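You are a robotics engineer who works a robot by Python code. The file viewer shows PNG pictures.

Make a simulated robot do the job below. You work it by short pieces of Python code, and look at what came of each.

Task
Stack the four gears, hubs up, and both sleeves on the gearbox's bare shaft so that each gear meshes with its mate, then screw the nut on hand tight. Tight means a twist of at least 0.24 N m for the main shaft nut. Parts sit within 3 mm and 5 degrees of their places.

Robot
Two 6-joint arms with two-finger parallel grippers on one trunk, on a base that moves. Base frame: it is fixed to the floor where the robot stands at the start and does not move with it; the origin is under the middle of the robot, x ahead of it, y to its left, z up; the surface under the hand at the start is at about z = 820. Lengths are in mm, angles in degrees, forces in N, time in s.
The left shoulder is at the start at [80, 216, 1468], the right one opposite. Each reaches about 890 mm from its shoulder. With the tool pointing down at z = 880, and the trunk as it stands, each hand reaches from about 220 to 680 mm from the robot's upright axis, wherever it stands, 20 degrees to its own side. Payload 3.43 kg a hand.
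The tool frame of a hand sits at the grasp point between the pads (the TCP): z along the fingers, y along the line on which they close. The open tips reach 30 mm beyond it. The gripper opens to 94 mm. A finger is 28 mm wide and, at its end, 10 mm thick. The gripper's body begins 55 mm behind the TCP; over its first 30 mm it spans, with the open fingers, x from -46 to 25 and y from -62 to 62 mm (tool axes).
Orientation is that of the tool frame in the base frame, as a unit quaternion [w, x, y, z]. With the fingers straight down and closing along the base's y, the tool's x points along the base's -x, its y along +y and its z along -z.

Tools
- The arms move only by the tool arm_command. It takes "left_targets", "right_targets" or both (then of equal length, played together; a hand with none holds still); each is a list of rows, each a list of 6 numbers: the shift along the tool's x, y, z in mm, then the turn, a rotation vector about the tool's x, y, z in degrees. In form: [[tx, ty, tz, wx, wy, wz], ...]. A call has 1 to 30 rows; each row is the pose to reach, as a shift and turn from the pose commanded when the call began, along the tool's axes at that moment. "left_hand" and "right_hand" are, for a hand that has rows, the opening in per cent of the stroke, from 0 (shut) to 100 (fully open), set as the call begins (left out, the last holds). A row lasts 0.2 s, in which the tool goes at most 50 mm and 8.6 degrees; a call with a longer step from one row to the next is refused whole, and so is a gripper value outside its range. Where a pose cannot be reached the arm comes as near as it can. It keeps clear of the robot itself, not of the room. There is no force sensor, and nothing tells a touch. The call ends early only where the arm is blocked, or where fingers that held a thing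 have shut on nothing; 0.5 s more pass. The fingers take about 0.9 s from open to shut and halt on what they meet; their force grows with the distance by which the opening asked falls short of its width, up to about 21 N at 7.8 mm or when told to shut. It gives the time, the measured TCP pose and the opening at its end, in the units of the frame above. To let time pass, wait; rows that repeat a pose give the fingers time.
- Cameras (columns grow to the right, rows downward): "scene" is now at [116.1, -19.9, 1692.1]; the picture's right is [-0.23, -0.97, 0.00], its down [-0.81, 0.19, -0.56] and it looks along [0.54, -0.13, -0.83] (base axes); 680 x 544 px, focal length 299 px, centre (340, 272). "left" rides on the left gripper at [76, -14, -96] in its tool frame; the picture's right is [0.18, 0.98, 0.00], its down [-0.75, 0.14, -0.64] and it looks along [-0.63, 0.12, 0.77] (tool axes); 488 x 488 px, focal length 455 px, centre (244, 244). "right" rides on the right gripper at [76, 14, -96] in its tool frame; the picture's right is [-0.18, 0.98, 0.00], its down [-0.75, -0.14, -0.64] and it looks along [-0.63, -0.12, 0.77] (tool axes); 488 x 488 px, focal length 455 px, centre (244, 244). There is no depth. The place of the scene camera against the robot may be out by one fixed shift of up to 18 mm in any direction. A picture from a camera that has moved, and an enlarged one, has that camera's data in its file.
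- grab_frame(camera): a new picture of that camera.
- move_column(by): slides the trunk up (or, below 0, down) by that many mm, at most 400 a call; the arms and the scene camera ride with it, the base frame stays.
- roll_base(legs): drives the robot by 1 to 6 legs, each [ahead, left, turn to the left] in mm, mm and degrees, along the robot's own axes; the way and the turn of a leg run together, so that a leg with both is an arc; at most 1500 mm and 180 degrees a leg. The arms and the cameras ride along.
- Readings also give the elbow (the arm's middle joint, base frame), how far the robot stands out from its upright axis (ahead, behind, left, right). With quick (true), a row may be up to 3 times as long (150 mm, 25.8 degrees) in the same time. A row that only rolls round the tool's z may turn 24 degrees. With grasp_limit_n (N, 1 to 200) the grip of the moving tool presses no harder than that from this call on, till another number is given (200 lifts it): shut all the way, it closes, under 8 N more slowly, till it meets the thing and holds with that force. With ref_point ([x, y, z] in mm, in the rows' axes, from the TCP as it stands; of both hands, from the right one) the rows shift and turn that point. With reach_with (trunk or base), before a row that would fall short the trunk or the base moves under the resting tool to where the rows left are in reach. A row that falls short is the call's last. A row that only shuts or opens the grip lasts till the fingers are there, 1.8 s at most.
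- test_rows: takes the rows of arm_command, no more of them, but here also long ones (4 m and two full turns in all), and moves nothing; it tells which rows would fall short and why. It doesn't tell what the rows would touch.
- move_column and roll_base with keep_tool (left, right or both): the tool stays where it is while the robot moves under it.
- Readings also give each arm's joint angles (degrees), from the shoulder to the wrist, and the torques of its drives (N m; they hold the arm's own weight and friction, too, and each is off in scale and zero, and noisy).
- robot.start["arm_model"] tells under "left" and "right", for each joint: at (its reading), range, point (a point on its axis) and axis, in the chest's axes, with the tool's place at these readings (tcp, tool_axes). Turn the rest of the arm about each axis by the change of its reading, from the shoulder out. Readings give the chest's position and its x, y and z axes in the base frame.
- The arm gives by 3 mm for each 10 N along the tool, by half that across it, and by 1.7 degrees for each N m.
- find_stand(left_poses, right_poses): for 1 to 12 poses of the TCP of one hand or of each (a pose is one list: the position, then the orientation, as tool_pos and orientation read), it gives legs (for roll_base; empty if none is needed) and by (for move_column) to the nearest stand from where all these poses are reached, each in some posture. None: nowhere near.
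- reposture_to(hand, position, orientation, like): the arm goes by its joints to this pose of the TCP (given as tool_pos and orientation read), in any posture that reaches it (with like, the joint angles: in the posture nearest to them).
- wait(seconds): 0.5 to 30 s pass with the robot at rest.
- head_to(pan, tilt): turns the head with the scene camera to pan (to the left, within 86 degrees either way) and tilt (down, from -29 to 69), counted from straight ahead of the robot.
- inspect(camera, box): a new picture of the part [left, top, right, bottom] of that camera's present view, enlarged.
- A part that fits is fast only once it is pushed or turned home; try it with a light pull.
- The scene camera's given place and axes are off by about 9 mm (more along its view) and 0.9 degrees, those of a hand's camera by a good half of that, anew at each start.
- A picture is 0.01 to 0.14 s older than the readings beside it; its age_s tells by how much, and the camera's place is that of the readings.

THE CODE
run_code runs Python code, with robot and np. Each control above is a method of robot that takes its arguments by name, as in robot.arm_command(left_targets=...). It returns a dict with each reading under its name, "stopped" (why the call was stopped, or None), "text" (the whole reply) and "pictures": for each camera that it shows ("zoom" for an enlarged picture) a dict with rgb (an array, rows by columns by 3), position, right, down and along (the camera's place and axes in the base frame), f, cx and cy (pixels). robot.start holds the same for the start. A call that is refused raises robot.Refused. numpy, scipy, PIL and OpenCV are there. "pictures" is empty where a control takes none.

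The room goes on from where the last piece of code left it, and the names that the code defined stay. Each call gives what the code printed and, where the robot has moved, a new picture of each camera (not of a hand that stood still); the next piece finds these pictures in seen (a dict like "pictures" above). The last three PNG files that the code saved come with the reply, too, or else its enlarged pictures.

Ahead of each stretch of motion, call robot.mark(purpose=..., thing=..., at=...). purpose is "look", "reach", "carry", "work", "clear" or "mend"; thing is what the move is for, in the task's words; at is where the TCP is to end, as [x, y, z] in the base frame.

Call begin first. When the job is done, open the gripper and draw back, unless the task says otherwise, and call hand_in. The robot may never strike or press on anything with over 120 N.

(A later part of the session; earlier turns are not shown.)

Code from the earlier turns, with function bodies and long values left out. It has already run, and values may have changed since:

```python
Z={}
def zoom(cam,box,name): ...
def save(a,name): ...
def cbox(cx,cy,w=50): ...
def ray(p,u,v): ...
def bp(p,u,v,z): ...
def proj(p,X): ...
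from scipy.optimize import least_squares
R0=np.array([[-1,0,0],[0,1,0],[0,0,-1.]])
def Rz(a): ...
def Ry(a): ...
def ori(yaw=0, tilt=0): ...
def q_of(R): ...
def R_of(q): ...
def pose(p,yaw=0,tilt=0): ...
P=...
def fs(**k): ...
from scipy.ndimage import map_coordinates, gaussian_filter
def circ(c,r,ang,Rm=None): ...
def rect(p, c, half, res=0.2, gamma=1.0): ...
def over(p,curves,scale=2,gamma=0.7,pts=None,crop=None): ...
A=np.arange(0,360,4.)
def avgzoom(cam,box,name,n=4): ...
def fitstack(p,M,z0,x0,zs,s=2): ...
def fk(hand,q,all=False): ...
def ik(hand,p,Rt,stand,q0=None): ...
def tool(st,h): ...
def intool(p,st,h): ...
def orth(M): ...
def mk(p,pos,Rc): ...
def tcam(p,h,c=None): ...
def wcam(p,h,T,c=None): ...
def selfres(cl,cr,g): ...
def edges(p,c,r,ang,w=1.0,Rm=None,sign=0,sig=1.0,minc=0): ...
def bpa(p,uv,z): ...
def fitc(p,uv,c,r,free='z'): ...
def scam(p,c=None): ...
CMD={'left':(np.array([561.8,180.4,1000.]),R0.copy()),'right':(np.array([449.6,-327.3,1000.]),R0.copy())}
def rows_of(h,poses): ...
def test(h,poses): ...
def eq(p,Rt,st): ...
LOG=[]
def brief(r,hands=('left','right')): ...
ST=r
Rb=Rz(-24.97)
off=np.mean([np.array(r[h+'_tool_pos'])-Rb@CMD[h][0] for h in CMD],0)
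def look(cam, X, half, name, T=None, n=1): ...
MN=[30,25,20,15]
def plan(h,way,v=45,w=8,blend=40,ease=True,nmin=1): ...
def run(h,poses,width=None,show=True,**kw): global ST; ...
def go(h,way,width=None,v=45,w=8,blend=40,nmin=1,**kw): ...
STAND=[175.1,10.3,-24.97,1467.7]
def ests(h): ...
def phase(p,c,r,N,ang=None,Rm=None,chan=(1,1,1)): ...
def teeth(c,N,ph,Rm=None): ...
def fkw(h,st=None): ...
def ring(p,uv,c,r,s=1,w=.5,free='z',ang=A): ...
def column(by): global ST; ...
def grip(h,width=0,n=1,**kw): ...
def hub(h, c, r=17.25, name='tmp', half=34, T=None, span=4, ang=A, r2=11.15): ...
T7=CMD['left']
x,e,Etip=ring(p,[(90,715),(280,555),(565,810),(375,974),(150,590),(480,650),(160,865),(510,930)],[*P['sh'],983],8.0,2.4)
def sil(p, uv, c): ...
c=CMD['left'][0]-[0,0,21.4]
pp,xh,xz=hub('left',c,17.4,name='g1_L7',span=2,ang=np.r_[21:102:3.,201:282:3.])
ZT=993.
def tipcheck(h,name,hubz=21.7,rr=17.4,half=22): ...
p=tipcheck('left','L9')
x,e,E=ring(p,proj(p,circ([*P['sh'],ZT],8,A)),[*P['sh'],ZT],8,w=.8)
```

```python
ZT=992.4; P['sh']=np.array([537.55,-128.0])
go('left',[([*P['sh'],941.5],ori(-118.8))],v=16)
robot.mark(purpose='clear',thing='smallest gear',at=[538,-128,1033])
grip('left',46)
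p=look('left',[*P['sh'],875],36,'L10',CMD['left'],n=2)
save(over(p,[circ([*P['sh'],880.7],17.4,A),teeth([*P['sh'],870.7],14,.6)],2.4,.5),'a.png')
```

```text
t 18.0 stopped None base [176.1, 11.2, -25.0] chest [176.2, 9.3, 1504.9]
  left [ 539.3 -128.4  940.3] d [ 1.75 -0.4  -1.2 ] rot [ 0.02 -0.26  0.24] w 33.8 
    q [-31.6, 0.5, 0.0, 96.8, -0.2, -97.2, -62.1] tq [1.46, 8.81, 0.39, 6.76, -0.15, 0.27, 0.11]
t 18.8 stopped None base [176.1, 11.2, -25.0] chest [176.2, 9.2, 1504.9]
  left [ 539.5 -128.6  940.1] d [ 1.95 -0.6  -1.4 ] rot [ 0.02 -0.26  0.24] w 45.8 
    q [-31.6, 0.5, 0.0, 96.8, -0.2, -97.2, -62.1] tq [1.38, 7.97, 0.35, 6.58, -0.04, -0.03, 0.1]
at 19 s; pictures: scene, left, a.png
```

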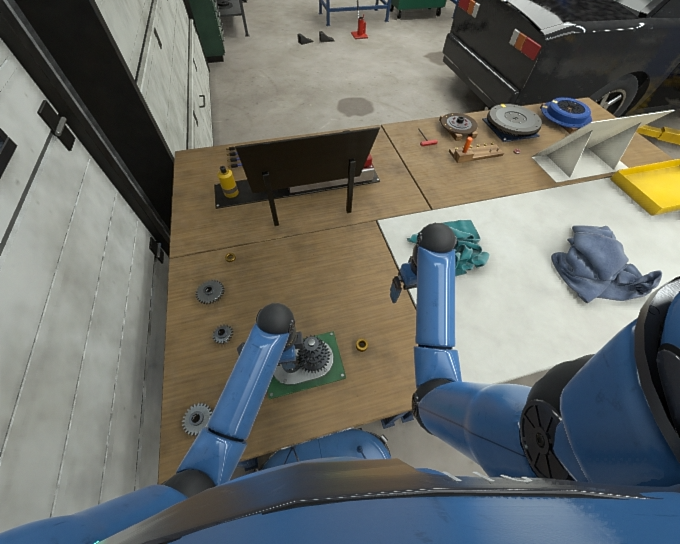

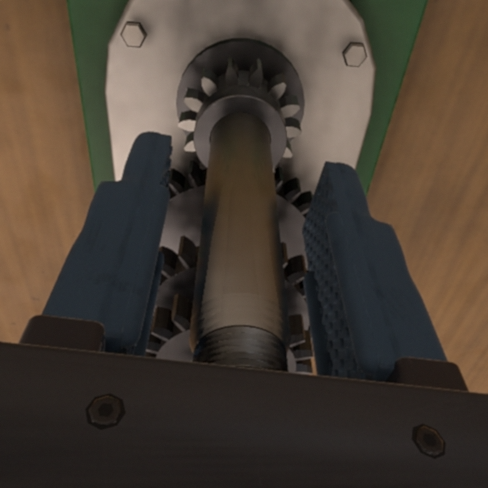

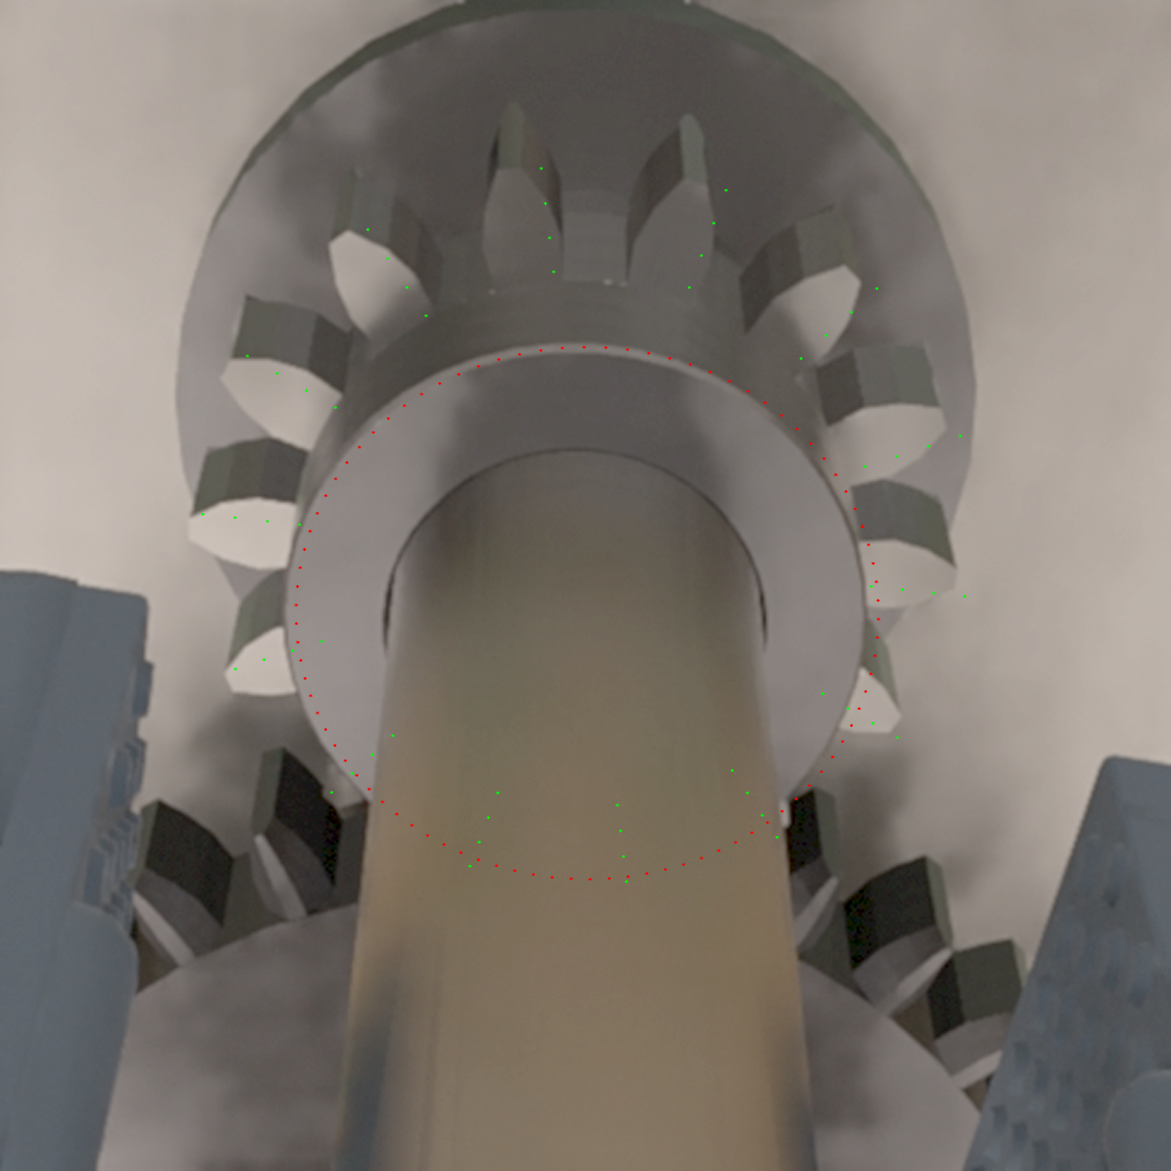

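```python
def run2(wl,wr,widthl=None,widthr=None,kl={},kr={},check=True):
    global ST
    n=max(len(plan('left',wl,**kl)),len(plan('right',wr,**kr)))
    ps={'left':plan('left',wl,nmin=n,**kl),'right':plan('right',wr,nmin=n,**kr)}
    a={h+'_targets':rows_of(h,ps[h]) for h in ps}
    t=robot.test_rows(**a)['text']; print(n,t)
    if 'every row' not in t: raise RuntimeError(t)
    if widthl is not None: a['left_hand']=widthl/.94
    if widthr is not None: a['right_hand']=widthr/.94
    r=robot.arm_command(**a); ST=r
    for h in ps: CMD[h]=ps[h][-1]; LOG.append((h,CMD[h],r))
    brief(r)
    if r['stopped']: raise RuntimeError(r['text'])
# second gear as the left camera saw it after the drive
p=wcam(Z['g2_L1'],'left',(Rb@np.array([561.8,180.4,1000.])+off,Rb@R0))
print(fitc(p,[(134,20),(140,90),(175,138),(230,151),(290,128),(335,65),(345,10)],[*P['g2'],841.5],17.4,'xy'))
P['g2']=np.array([751.,-12.5]); P['s2']=np.array([458.3,-331.3])
robot.mark(purpose='reach',thing='long sleeve',at=[458,-331,860])
run2([([*P['sh'],1037],ori(-118.8)),([610,-80,1037],ori(-113)),([745,-15,950],ori(-100)),([*P['g2'],890],ori(-100))],
     [([456,-345,960],ori(15)),([*P['s2'],890],ori(25))],56,56,kl=dict(blend=[8,50,40]))
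p,x,xz=hub('right',[*P['s2'],839.5],17.9,name='s2_R11',r2=11.6)
save(over(p,[circ(x,17.9,A)],2.4,.6),'a.png')
p,x2,xz2=hub('left',[*P['g2'],841.5],17.4,name='g2_L11',half=40)
for N in (18,19,20): print(N,phase(p,x2-[0,0,10],[27.5,28.5,29.5],N))
ph2=phase(p,x2-[0,0,10],[27.5,28.5,29.5],19)[0]
save(over(p,[circ(x2,17.4,A),teeth(x2-[0,0,10],19,ph2)],2.4,.5),'b.png')
```

```text
(array([752.22, -12.25, 841.5 ]), 0.062)
11 every row is in reach
t 21.5 stopped None base [176.1, 11.2, -25.0] chest [176.1, 9.4, 1504.9]
  left [751.2 -13.1 889.9] d [ 0.2 -0.6 -0.1] rot [0.09 0.07 0.18] w 55.8 
    q [0.9, 16.9, 0.0, 66.2, 0.0, -83.2, -75.9] tq [1.45, 13.06, 0.36, 6.13, -0.1, 0.07, 0.1]
  right [ 459.3 -331.8  889.4] d [ 1.  -0.5 -0.6] rot [ 0.22  0.05 -0.18] w 56.3 
    q [-4.5, -5.0, 0.0, 93.4, 0.0, -88.4, -45.5] tq [0.74, 7.74, -0.65, 6.41, 0.05, -0.09, 0.12]
  grid [ 458.5 -331.5  839.5] free z [ 458.76 -331.36  838.97] 0.033 fixed z [ 458.5  -331.44   17.83] bore [ 458.07 -331.55   11.5 ] 0.097
  grid [752.8 -11.7 841.5] free z [752.79 -11.38 841.92] 0.042 fixed z [752.8  -11.61  17.45] bore [752.72 -11.56  11.15] 0.058
18 (np.float64(-4.801313411491772), np.float64(2.0262604637820356))
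19 (np.float64(2.9456054817095203), np.float64(10.685104644821438))
20 (np.float64(-7.758832675225797), np.float64(1.8015363212897977))
at 21 s; pictures: scene, right, left, a.png, b.png
```

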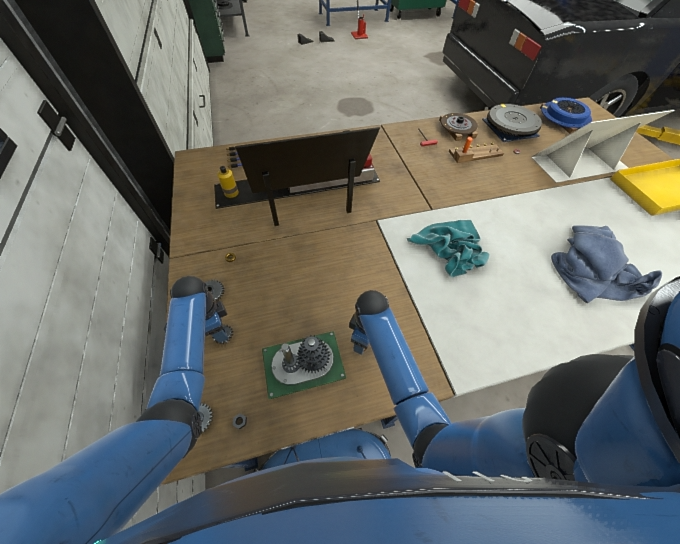

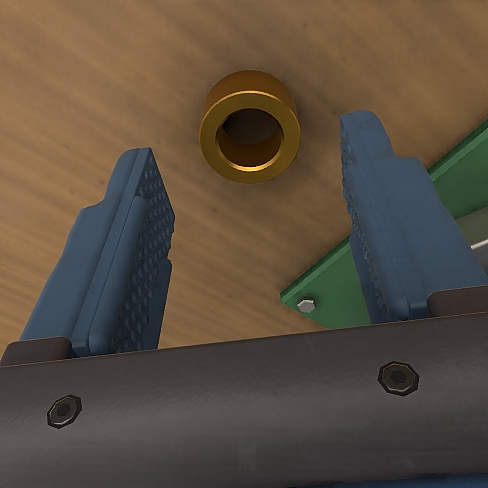

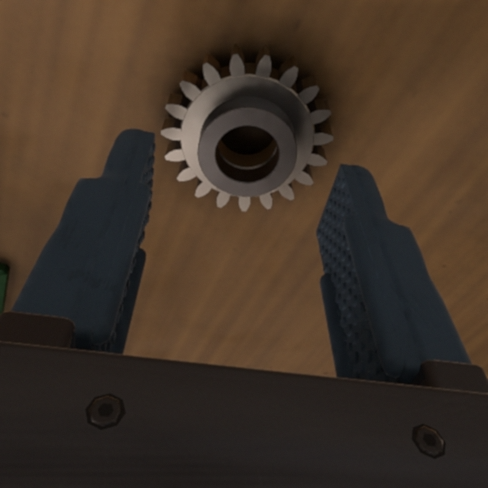

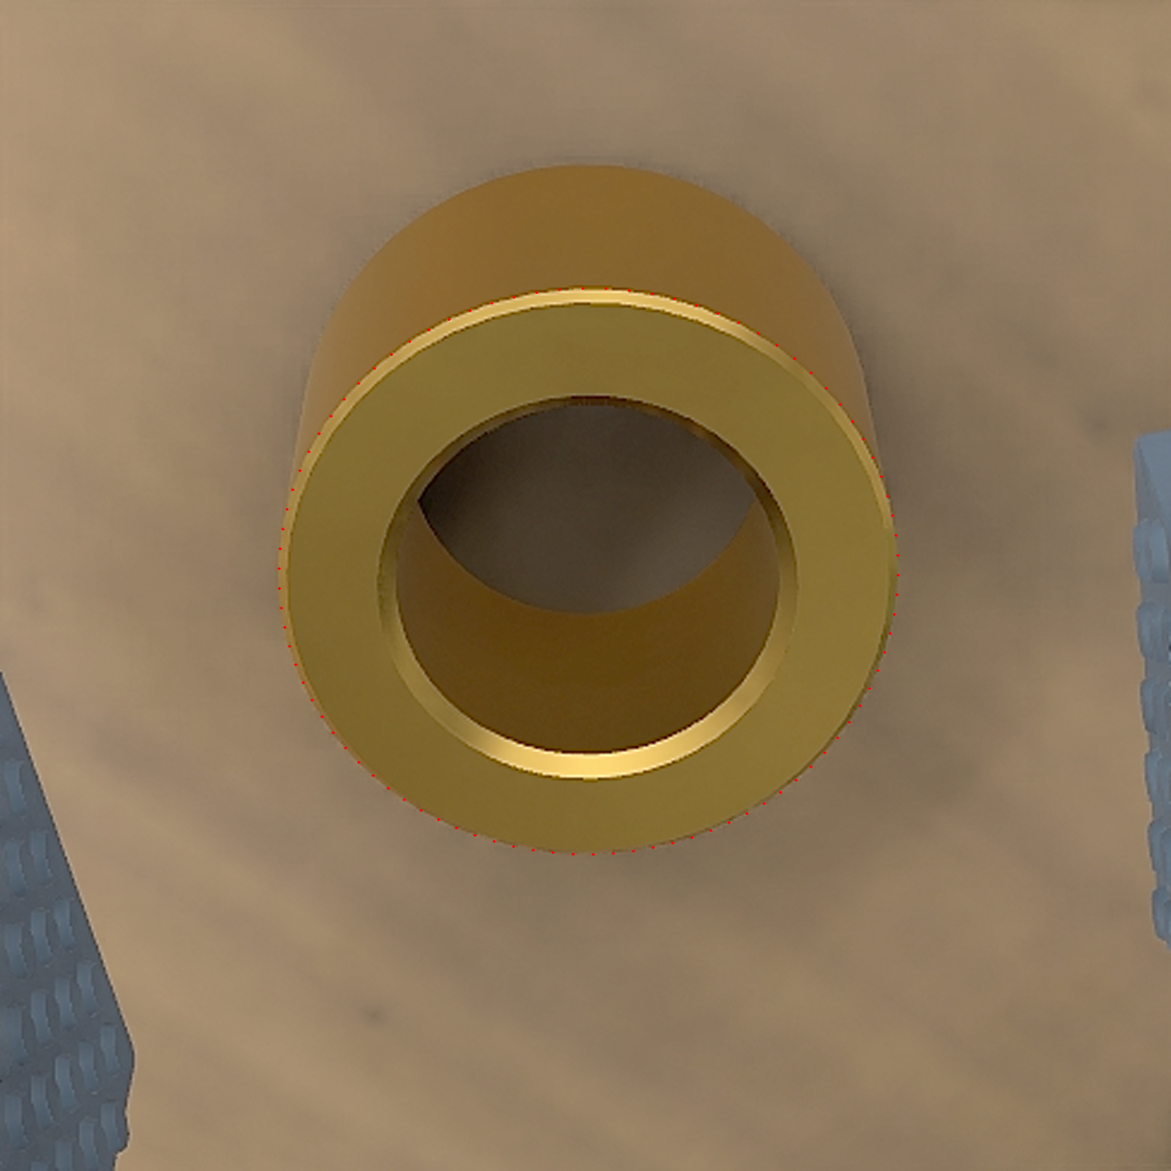

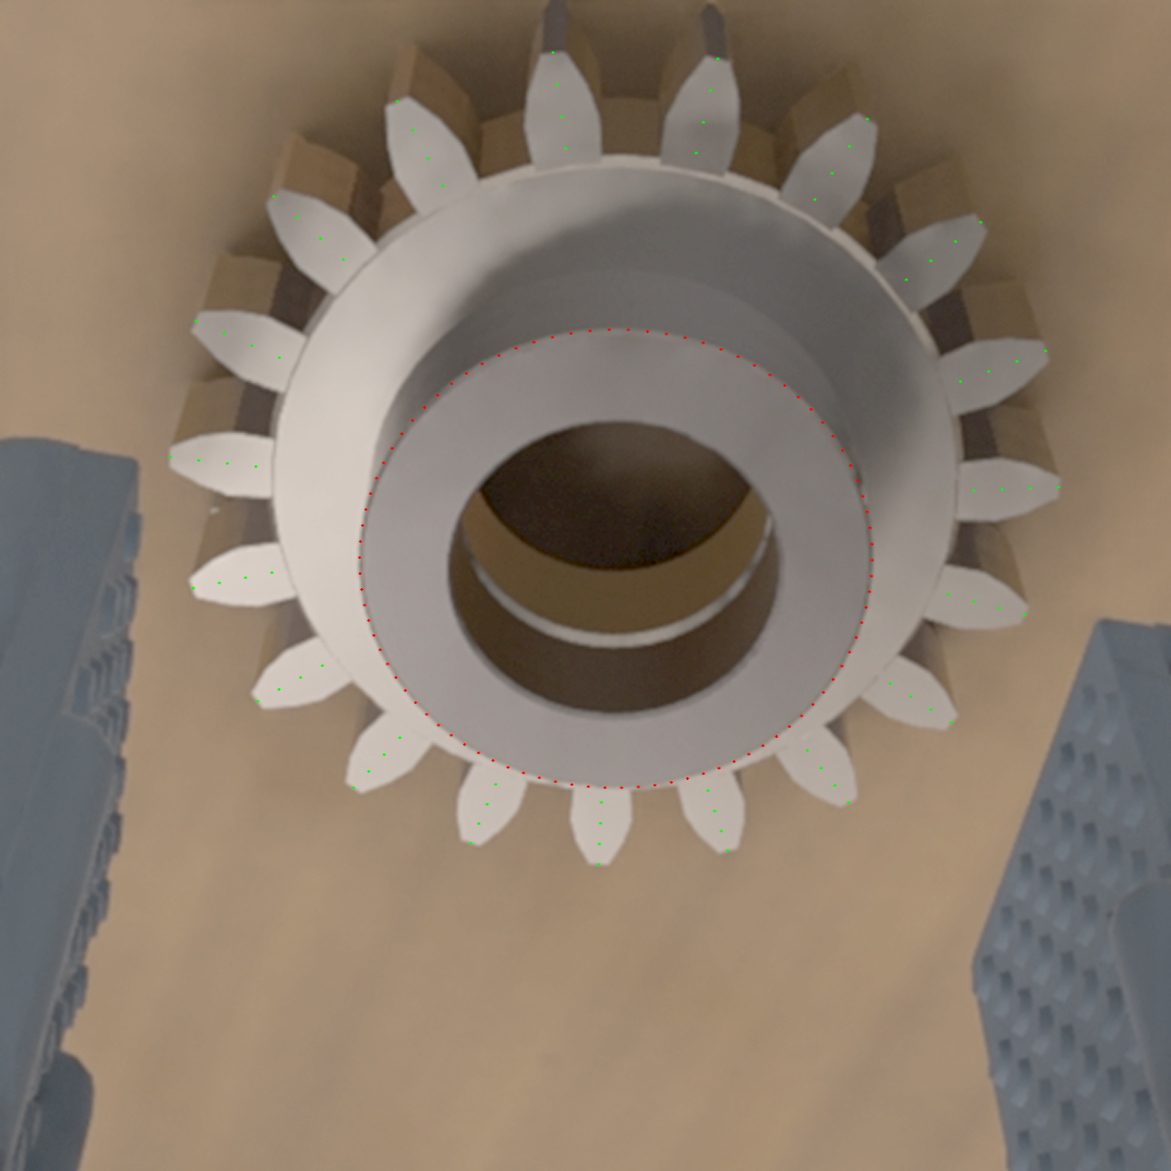

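```python
P['s2']=np.array([458.8,-331.35]); P['g2']=np.array([752.8,-11.6])
go('right',[([*P['s2'],859],ori(25))],v=16)
grip('right',27)
assert 32<ST['right_width']<37
robot.mark(purpose='carry',thing='long sleeve',at=[538,-128,942])
ps=plan('right',[([462,-322,1020],ori(42)),([505,-205,1046],ori(56)),([*P['sh'],1038],ori(62))],blend=[70,40]); print(len(ps),test('right',ps)); print(np.array([p for p,_ in ps]))
run('right',ps); T=ests('right')
pp,xh,xz=hub('right',CMD['right'][0]-[0,0,20],17.9,name='s2_R12',span=2,ang=np.r_[21:102:3.,201:282:3.],r2=11.6); print(xz-CMD['right'][0])
p=look('right',CMD['right'][0]-[0,0,60],42,'R12',CMD['right'])
save(over(p,[circ(xz,17.9,A),circ([*P['sh'],ZT],8,A),circ([*P['sh'],880.5],17.4,A)],2.4,.5),'b.png')
p=tipcheck('right','R12b',20,17.9)
```

```text
t 22.5 stopped None base [176.1, 11.2, -25.0] chest [176.3, 9.3, 1504.9]
  right [ 459.8 -331.5  859.1] d [ 1.   -0.15  0.1 ] rot [ 0.11  0.02 -0.04] w 56.3 
    q [-4.5, -4.0, 0.0, 86.6, 0.1, -82.7, -45.4] tq [0.26, 7.24, -0.69, 6.7, -0.04, -0.05, 0.08]
t 23.8 stopped None base [176.1, 11.2, -25.0] chest [176.4, 9.2, 1504.9]
  right [ 460.  -331.7  859. ] d [ 1.2  -0.35  0.  ] rot [0.11 0.02 0.07] w 34.4 
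    q [-4.5, -3.9, 0.0, 86.6, 0.1, -82.7, -45.4] tq [0.24, 8.34, -0.69, 6.78, -0.04, 0.03, 0.08]
10 every row is in reach
[[ 459.21 -330.16  879.55]
 [ 460.03 -327.77  920.66]
 [ 461.01 -324.92  961.72]
 [ 465.66 -312.14 1000.22]
 [ 476.35 -282.96 1026.34]
 [ 490.04 -245.71 1036.95]
 [ 504.47 -207.63 1042.83]
 [ 519.99 -169.54 1042.31]
 [ 531.96 -141.22 1039.37]
 [ 537.55 -128.   1038.  ]]
t 26.4 stopped None base [176.1, 11.2, -25.0] chest [176.2, 9.1, 1504.9]
  right [ 538.2 -128.9 1039.9] d [ 0.65 -0.9   1.9 ] rot [-0.41  0.02 -0.15] w 34.4 
    q [-38.6, 7.7, 0.0, 105.9, -0.3, -113.6, -48.2] tq [0.72, 11.18, -0.67, 6.96, 0.03, 0.1, 0.04]
   read [ 0.65 -0.9   1.9 ] [-0.41  0.02 -0.15]
   cam [ 0.32 -0.11  1.78] [-0.17 -0.08 -0.17]
   fk [-0.88  0.44  1.17] [-0.28 -0.07 -0.29]
  grid [ 537.35 -127.6  1018.  ] free z [ 537.86 -127.76 1018.  ] 0.025 fixed z [ 537.86 -127.76   17.9 ] bore [ 537.31 -127.76   11.47] 0.132
[  0.31   0.24 -20.  ]
at 26 s; pictures: scene, right, b.png, a.png
```

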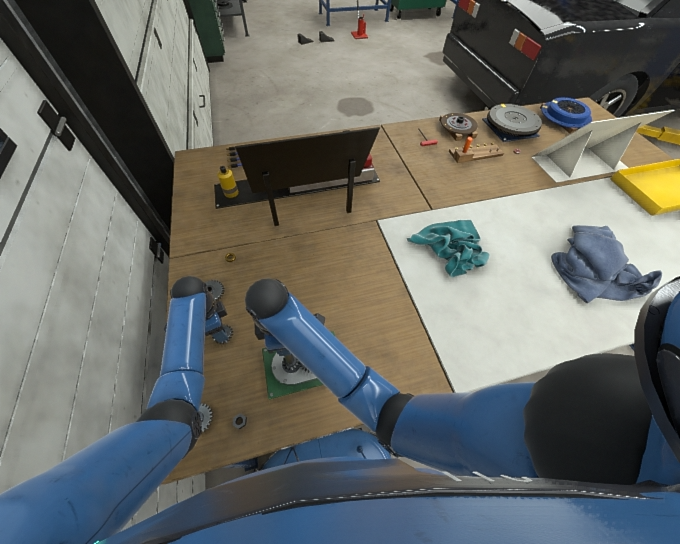

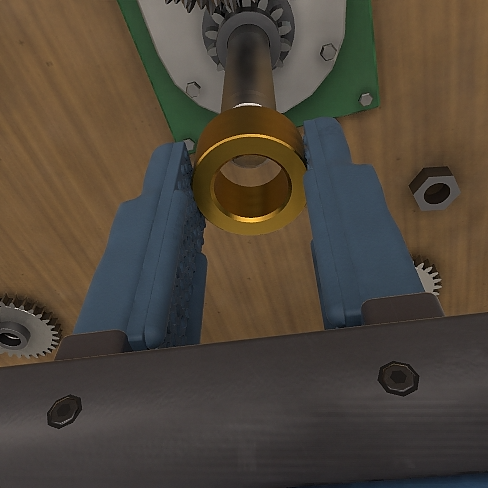

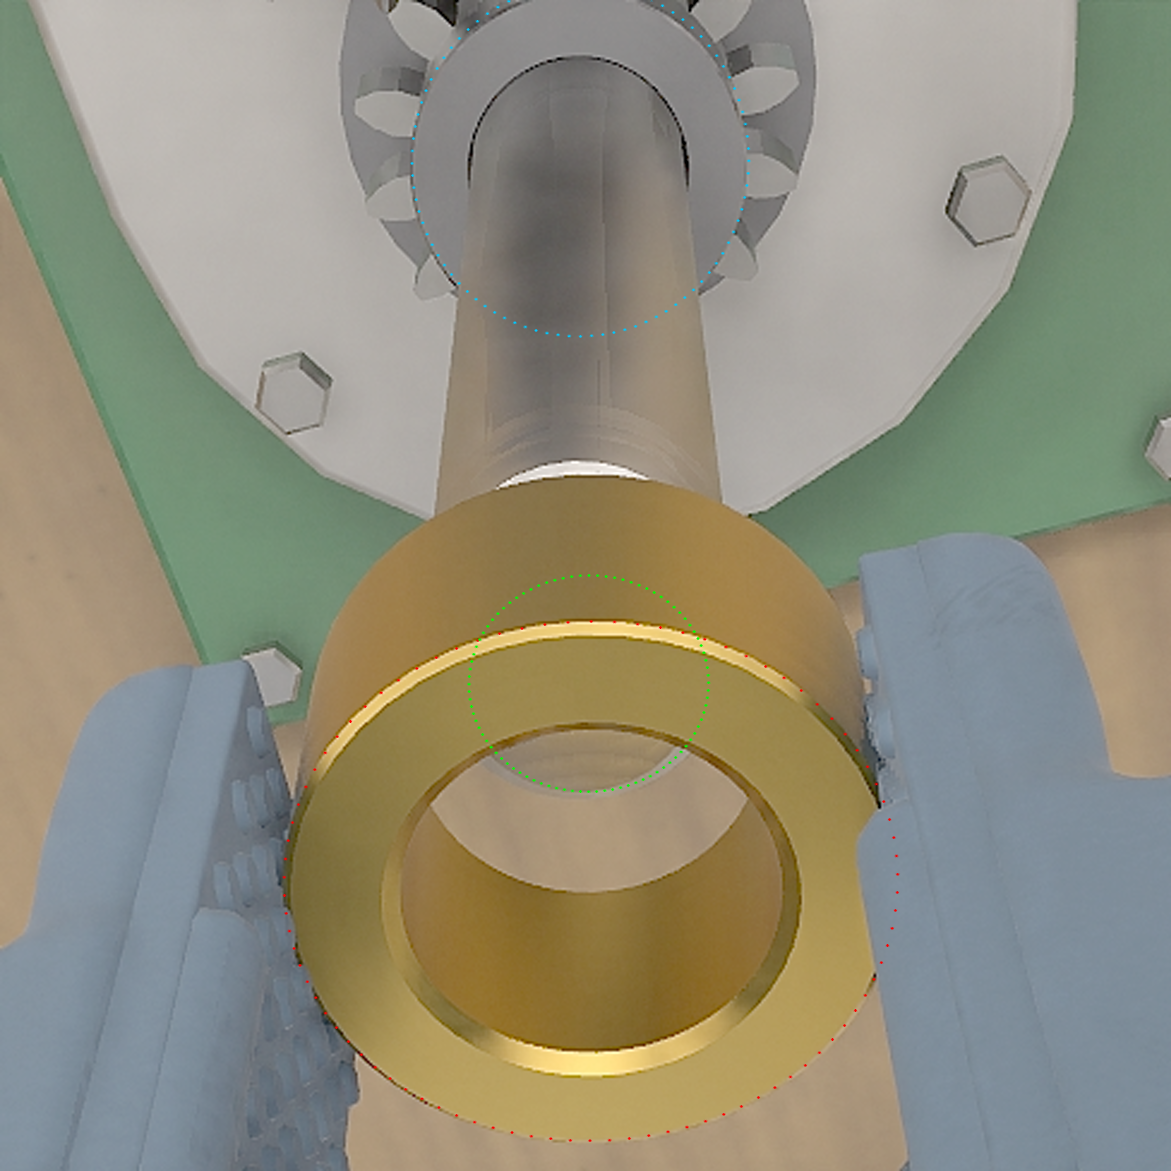

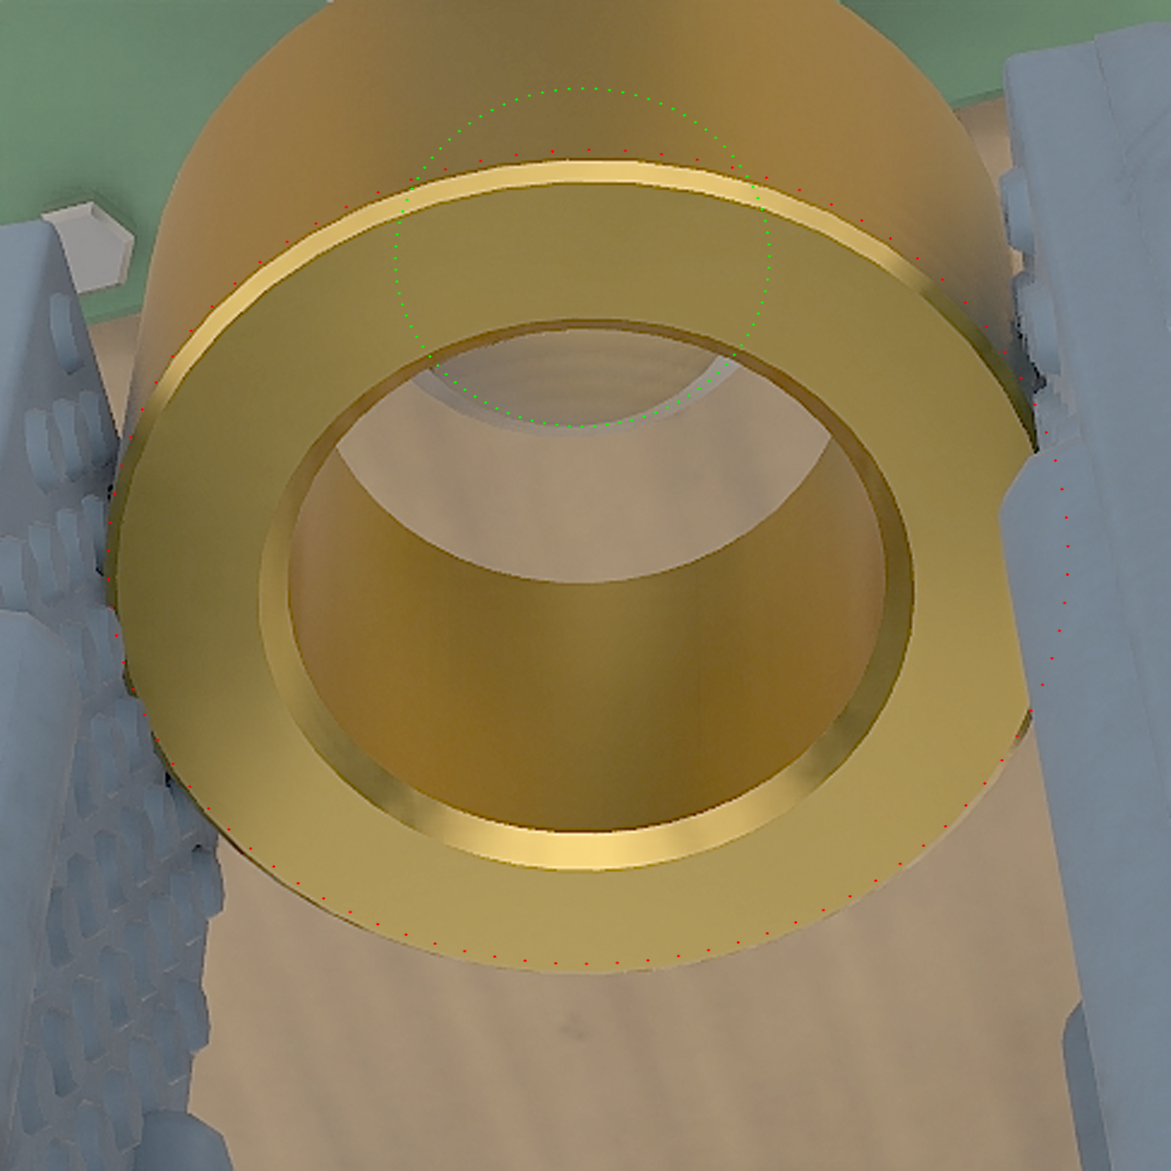

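```python
xy=[537.6,-128.2]
run('right',[(np.array([*xy,z]),ori(62)) for z in (1034,1027,1019,1011,1002,990,975,960,948,942)])
p=look('right',[*xy,905],40,'R13',CMD['right']); ims=[over(p,[circ([*xy,922],17.9,A)],1.4,.5)]
assert abs(ST['right_tool_pos'][2]-942)<3
robot.mark(purpose='clear',thing='long sleeve',at=[440,-370,1010])
grip('right',47)
p=look('right',[*xy,905],40,'R14',CMD['right']); ims+=[over(p,[circ([*xy,900],17.9,A)],1.4,.5)]
save(np.hstack(ims),'a.png')
```

```text
t 28.9 stopped None base [176.1, 11.2, -25.0] chest [176.4, 9.2, 1504.9]
  right [ 538.7 -129.3  942.9] d [ 1.1 -1.1  0.9] rot [-0.31  0.08 -0.15] w 34.4 
    q [-38.5, 5.6, 0.0, 90.9, -0.2, -96.5, -48.2] tq [0.54, 11.08, -0.65, 7.38, -0.19, 0.07, 0.08]
t 29.6 stopped None base [176.1, 11.2, -25.0] chest [176.3, 9.0, 1504.9]
  right [ 539.1 -128.8  940.5] d [ 1.5 -0.6 -1.5] rot [-0.31  0.08  0.26] w 47.3 
    q [-38.4, 5.6, 0.0, 90.8, -0.2, -96.4, -48.8] tq [-0.18, 11.28, -0.71, 6.49, -0.09, 0.06, 0.11]
at 30 s; pictures: scene, right, a.png
```

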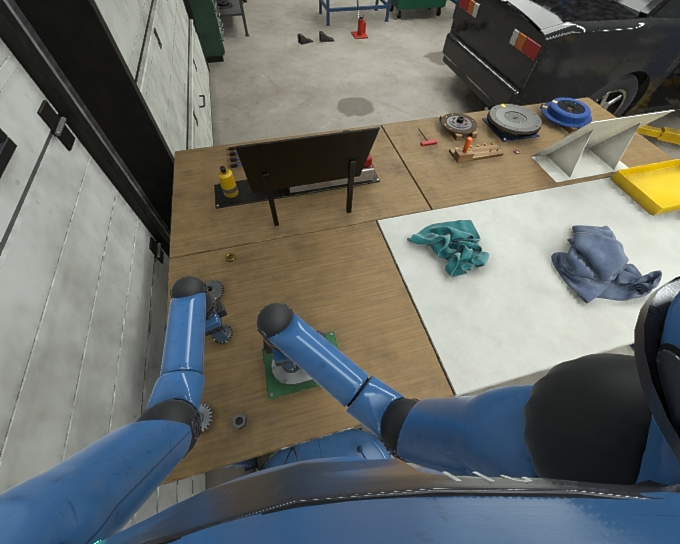

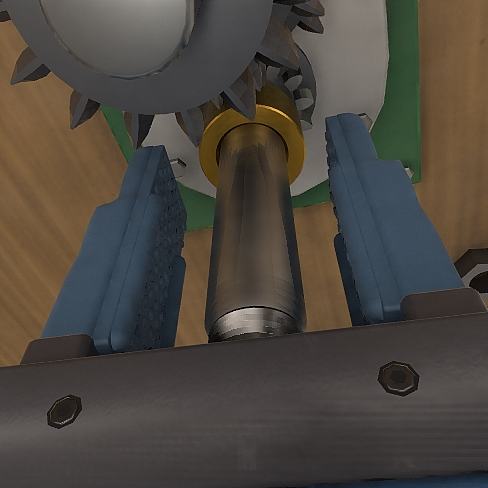

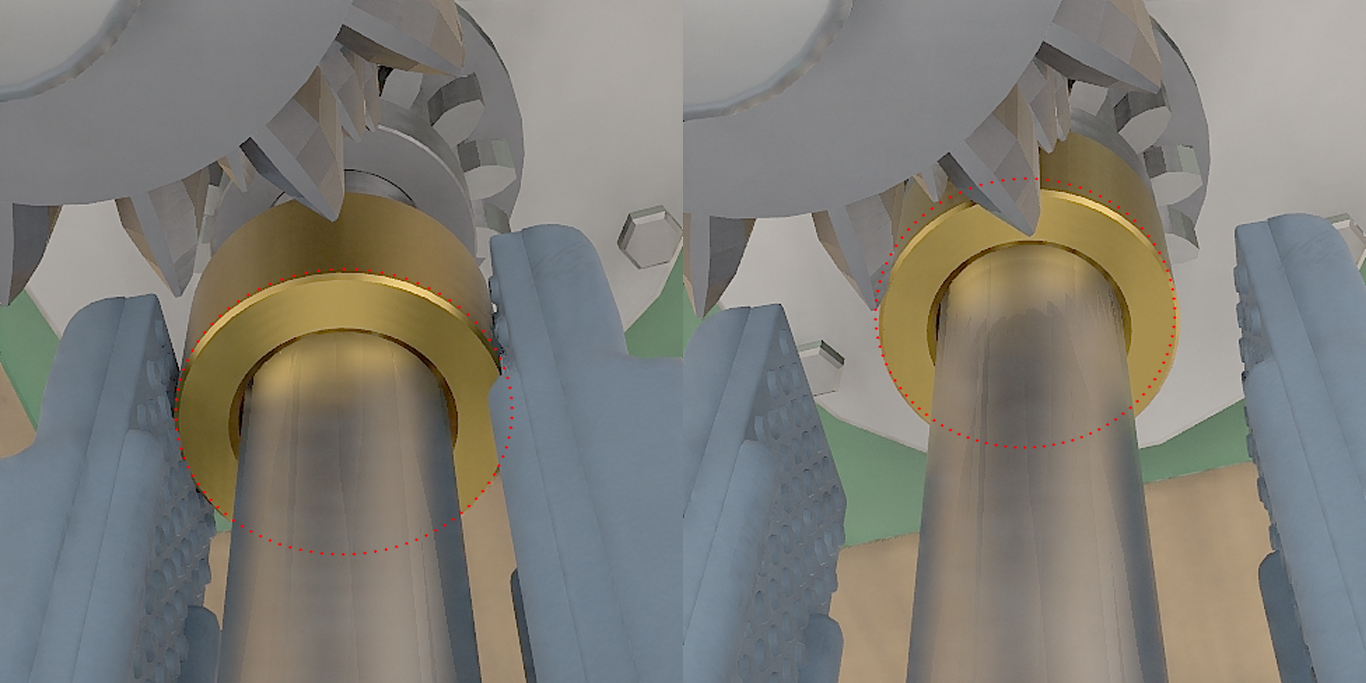

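```python
robot.mark(purpose='clear',thing='long sleeve',at=[515,-410,1140])
ps=plan('right',[([*xy,1037],ori(62)),([535,-230,1058],ori(35,16)),([515,-410,1140],ori(-5,38))],blend=[8,60]); print(len(ps),test('right',ps))
for p_,R_ in ps[2::2]: print(p_,*ik('right',p_,R_,STAND)[:2])
assert 'every row' in test('right',ps)
run('right',ps)
q=look('scene',[530,-160,905],68,'box_3',n=2)
def matephase(q):
    c0=np.array([*P['mate'],966.5]); best=(-1,)
    im=gaussian_filter(np.sqrt(q['rgb'].astype(float)),(1.2,1.2,0)); gy,gx=np.gradient(im,axis=(0,1)); G=np.sqrt((gx**2+gy**2).sum(-1)); G=np.minimum(G,np.percentile(G,95))
    for dx in np.arange(-6,6,.2):
        for dy in np.arange(-6,6,.2):
            uv=proj(q,np.vstack([circ(c0+[dx,dy,0],18.75,A),circ(c0+[dx,dy,11.7],8.9,A)])); s=map_coordinates(G,[uv[:,1]-.5,uv[:,0]-.5],order=1).sum()
            if s>best[0]: best=(s,np.array([dx,dy,0]))
    d=best[1]; out=[]
    for z,N in zip((870.5,912.5,934.5,966.5),MN):
        out.append(phase(q,np.r_[P['mate'],z]+d,1.5*N+np.array([-2.5,-1.5,-.5,.5]),N,np.arange(120,200,.25),chan=(0,0,1))[0])
    print('scene shift',d,'mate phases',np.array(out)); return d,out
d,MPH=matephase(q)
save(over(q,[teeth(np.r_[P['mate'],966.5]+d,15,MPH[3]),circ(np.r_[P['sh'],900]+d,18,A),circ(np.r_[P['sh'],870.5]+d,24,A),circ(np.r_[P['sh'],ZT]+d,8,A)],2,.55),'a.png')
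robot.mark(purpose='reach',thing='second gear',at=[752.8,-11.6,863])
go('left',[([*P['g2'],862.8],ori(-100))],v=16)
grip('left',26)
```

```text
14 every row is in reach
[ 537.44 -134.38 1038.17] [ -37.15    7.12    0.    106.48    0.62 -112.82  -47.97] 0.0
[ 536.2  -182.51 1048.23] [ -27.54    2.95    0.    113.07    5.7  -109.22  -42.91] 0.0
[ 533.31 -237.85 1063.97] [ -16.11    0.06    0.    118.33   11.49 -106.32  -39.35] 0.0
[ 528.38 -289.6  1085.15] [  -7.     -2.85    0.    123.96   13.64 -101.54  -35.06] 0.0
[ 521.85 -348.33 1111.91] [  3.17  -3.77   0.   127.9   16.61 -97.67 -31.15] 0.0
[ 516.14 -399.72 1135.32] [ 11.28  -3.25   0.   129.61  19.07 -94.04 -26.74] 0.0
t 32.9 stopped None base [176.1, 11.2, -25.0] chest [176.2, 9.3, 1504.9]
  right [ 514.9 -410.3 1137.9] d [-0.1 -0.3 -2.1] rot [-0.03 -0.21 -0.22] w 47.3 
    q [12.9, -3.4, 0.0, 129.8, 19.7, -92.9, -25.9] tq [-0.18, 7.49, -0.65, 6.74, 0.21, 0.81, 0.1]
scene shift [-1.4  0.6  0. ] mate phases [-4.32 -4.11 -4.3  -3.73]
t 33.7 stopped None base [176.1, 11.2, -25.0] chest [176.6, 9.2, 1504.9]
  left [754.4 -12.2 862.1] d [ 1.6 -0.6 -0.7] rot [0.09 0.07 0.18] w 55.8 
    q [1.1, 18.9, 0.0, 58.2, 0.0, -77.2, -76.1] tq [1.72, 13.03, 0.4, 6.3, -0.1, -0.04, 0.08]
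t 34.6 stopped None base [176.1, 11.2, -25.0] chest [176.4, 9.3, 1504.9]
  left [754.4 -11.9 861.5] d [ 1.6 -0.3 -1.3] rot [0.09 0.07 0.18] w 34.0 
    q [1.1, 18.9, 0.0, 58.3, 0.0, -77.4, -76.1] tq [1.39, 13.71, 0.35, 6.2, -0.04, -0.12, 0.1]
at 35 s; pictures: scene, right, left, a.png
```

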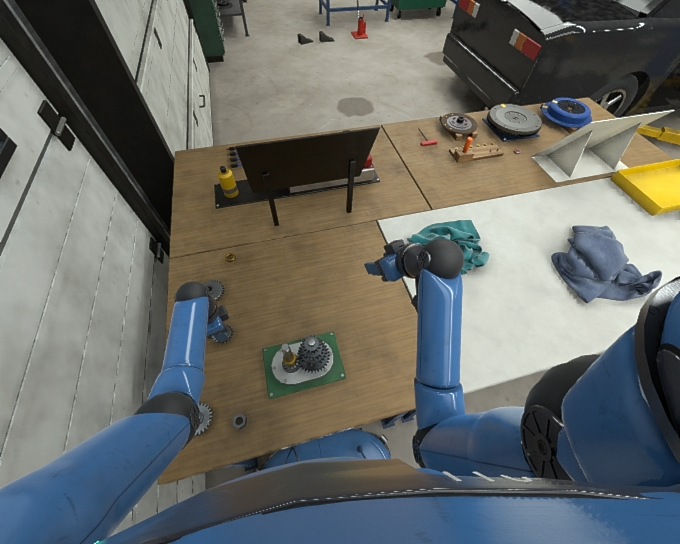

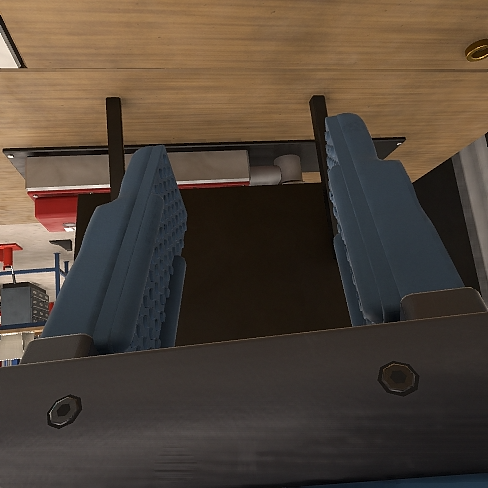

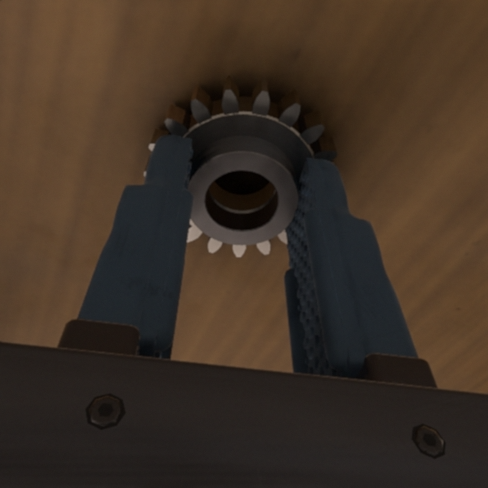

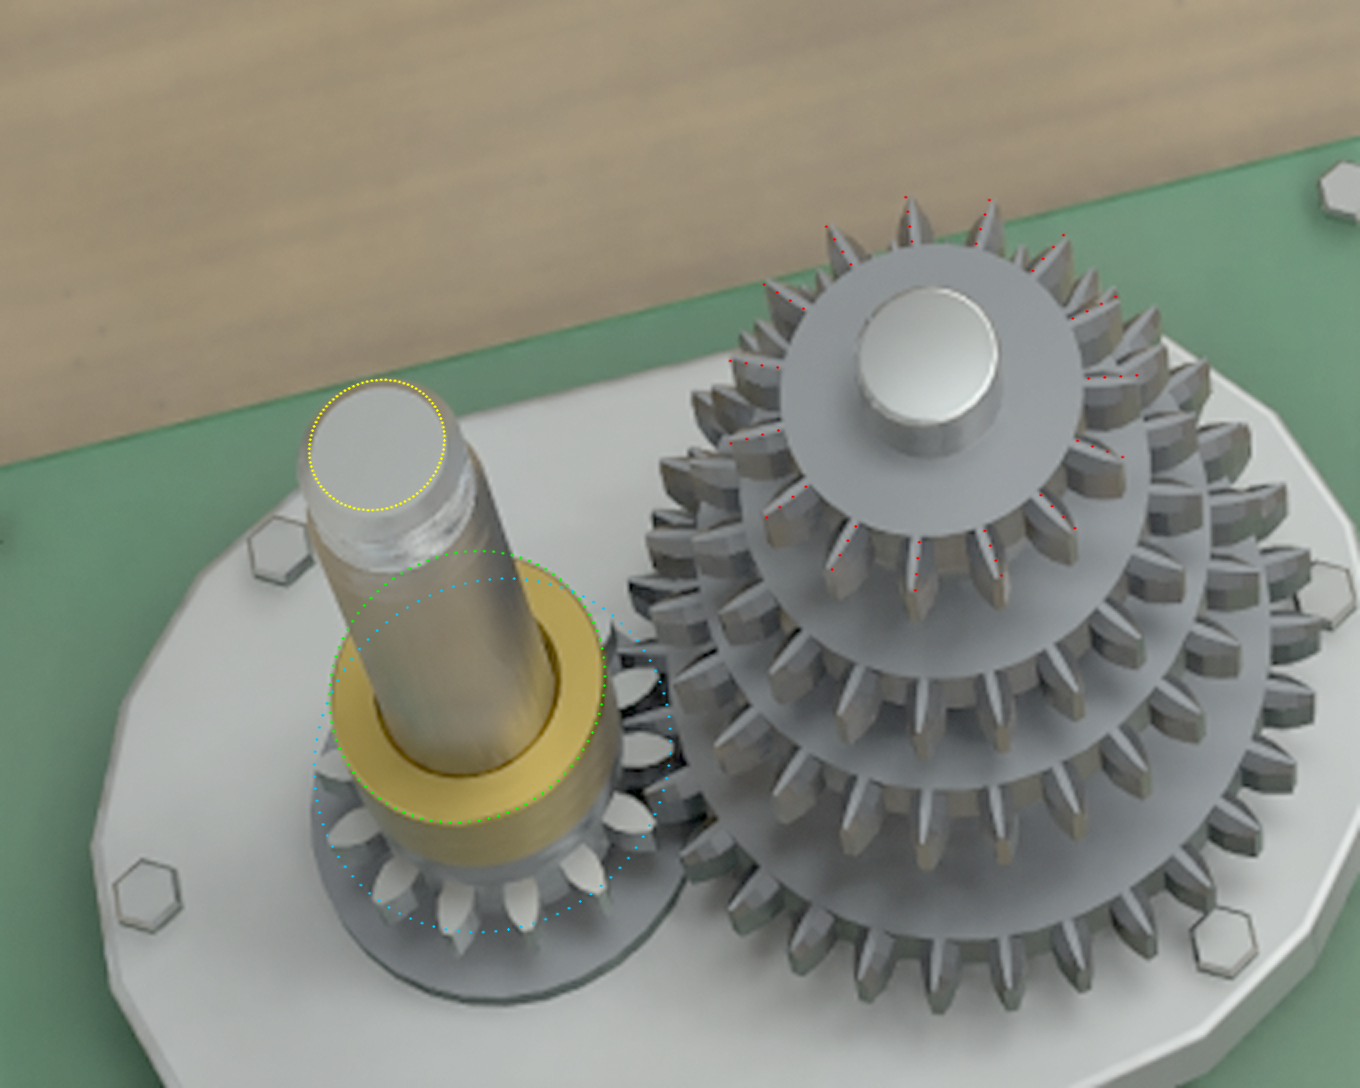

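```python
def need(Ng,Nm,phm=-5.1):
    al=np.degrees(np.arctan2(*(P['mate']-P['sh'])[::-1])); dm=(phm-(al+180)+180/Nm)%(360/Nm)-180/Nm
    return (al-dm*Nm/Ng+180/Ng)%(360/Ng)
def wrap(a,per): return (a+per/2)%per-per/2
def yaw_of(Rm): return np.degrees(np.arctan2(Rm[1,1],Rm[0,1]))-90
def held(N,name,half=40):
    y=yaw_of(CMD['left'][1])
    pp,xh,xz=hub('left',CMD['left'][0]-[0,0,21.5],17.4,name=name,half=half,span=2,ang=y+np.r_[-40:41:3.,140:221:3.])
    ph=phase(pp,xz-[0,0,10],1.5*N+np.array([0,1,2.]),N,y+np.arange(-360/N*1.5,360/N*1.5,.25))
    print('  in hand',xz-CMD['left'][0],'phase',ph)
    return pp,xz,ph[0]
pp,xz,ph=held(19,'g2_L15')
Y2=-113+wrap(-100+need(19,25)-ph2+113,360/19); print(need(19,25),ph2,Y2)
robot.mark(purpose='carry',thing='second gear',at=[537.6,-128,944])
ps=plan('left',[([730,-24,990],ori(-104)),([630,-78,1043],ori(-110)),([*P['sh'],1040.5],ori(Y2))],blend=[70,30]); print(len(ps),test('left',ps)); print(np.array([p for p,_ in ps]))
assert 'every row' in test('left',ps)
run('left',ps); T=ests('left')
pp,xz,ph=held(19,'g2_L16')
save(over(pp,[circ(xz,17.4,A),teeth(xz-[0,0,10],19,need(19,25)),teeth([*P['mate'],966.5],15,-5.2)],2.4,.5),'b.png')
p=tipcheck('left','L16',21.5)
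```

```text
grid [752.8 -11.8 841.3] free z [752.78 -11.84 841.31] 0.028 fixed z [752.78 -11.85  17.4 ] bore [752.65 -11.92  11.18] 0.096
  in hand [ -0.02  -0.24 -21.49] phase (np.float64(2.8368975405270493), np.float64(9.610494158927244))
9.407353879939492 2.9456054817095203 -112.48562002282266
10 every row is in reach
[[ 749.22  -13.55  882.76]
 [ 742.07  -17.44  922.67]
 [ 731.03  -23.42  961.28]
 [ 709.83  -34.89  993.83]
 [ 680.18  -50.9  1016.4 ]
 [ 647.61  -68.49 1033.4 ]
 [ 612.77  -87.32 1042.12]
 [ 576.95 -106.69 1041.57]
 [ 550.09 -121.22 1040.84]
 [ 537.55 -128.   1040.5 ]]
t 37.0 stopped None base [176.1, 11.2, -25.0] chest [176.2, 9.1, 1504.9]
  left [ 538.9 -129.8 1039.1] d [ 1.35 -1.8  -1.4 ] rot [-0.19 -0.13  0.06] w 34.0 
    q [-31.6, 2.8, 0.0, 112.1, -0.1, -114.7, -55.9] tq [2.05, 9.53, 0.33, 6.66, 0.02, 0.04, 0.11]
   read [ 1.35 -1.8  -1.4 ] [-0.19 -0.13  0.06]
   cam [ 0.04 -0.16 -0.01] [-0.09 -0.08 -0.01]
   fk [-1.06  0.68 -0.32] [-0.13 -0.2   0.06]
  grid [ 537.35 -128.2  1019.  ] free z [ 537.47 -128.14 1019.2 ] 0.036 fixed z [ 537.44 -128.27   17.43] bore [ 537.44 -128.36   11.35] 0.065
  in hand [ -0.08  -0.14 -21.3 ] phase (np.float64(-8.375369497934013), np.float64(8.083744770525747))
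at 37 s; pictures: scene, left, b.png, a.png
```

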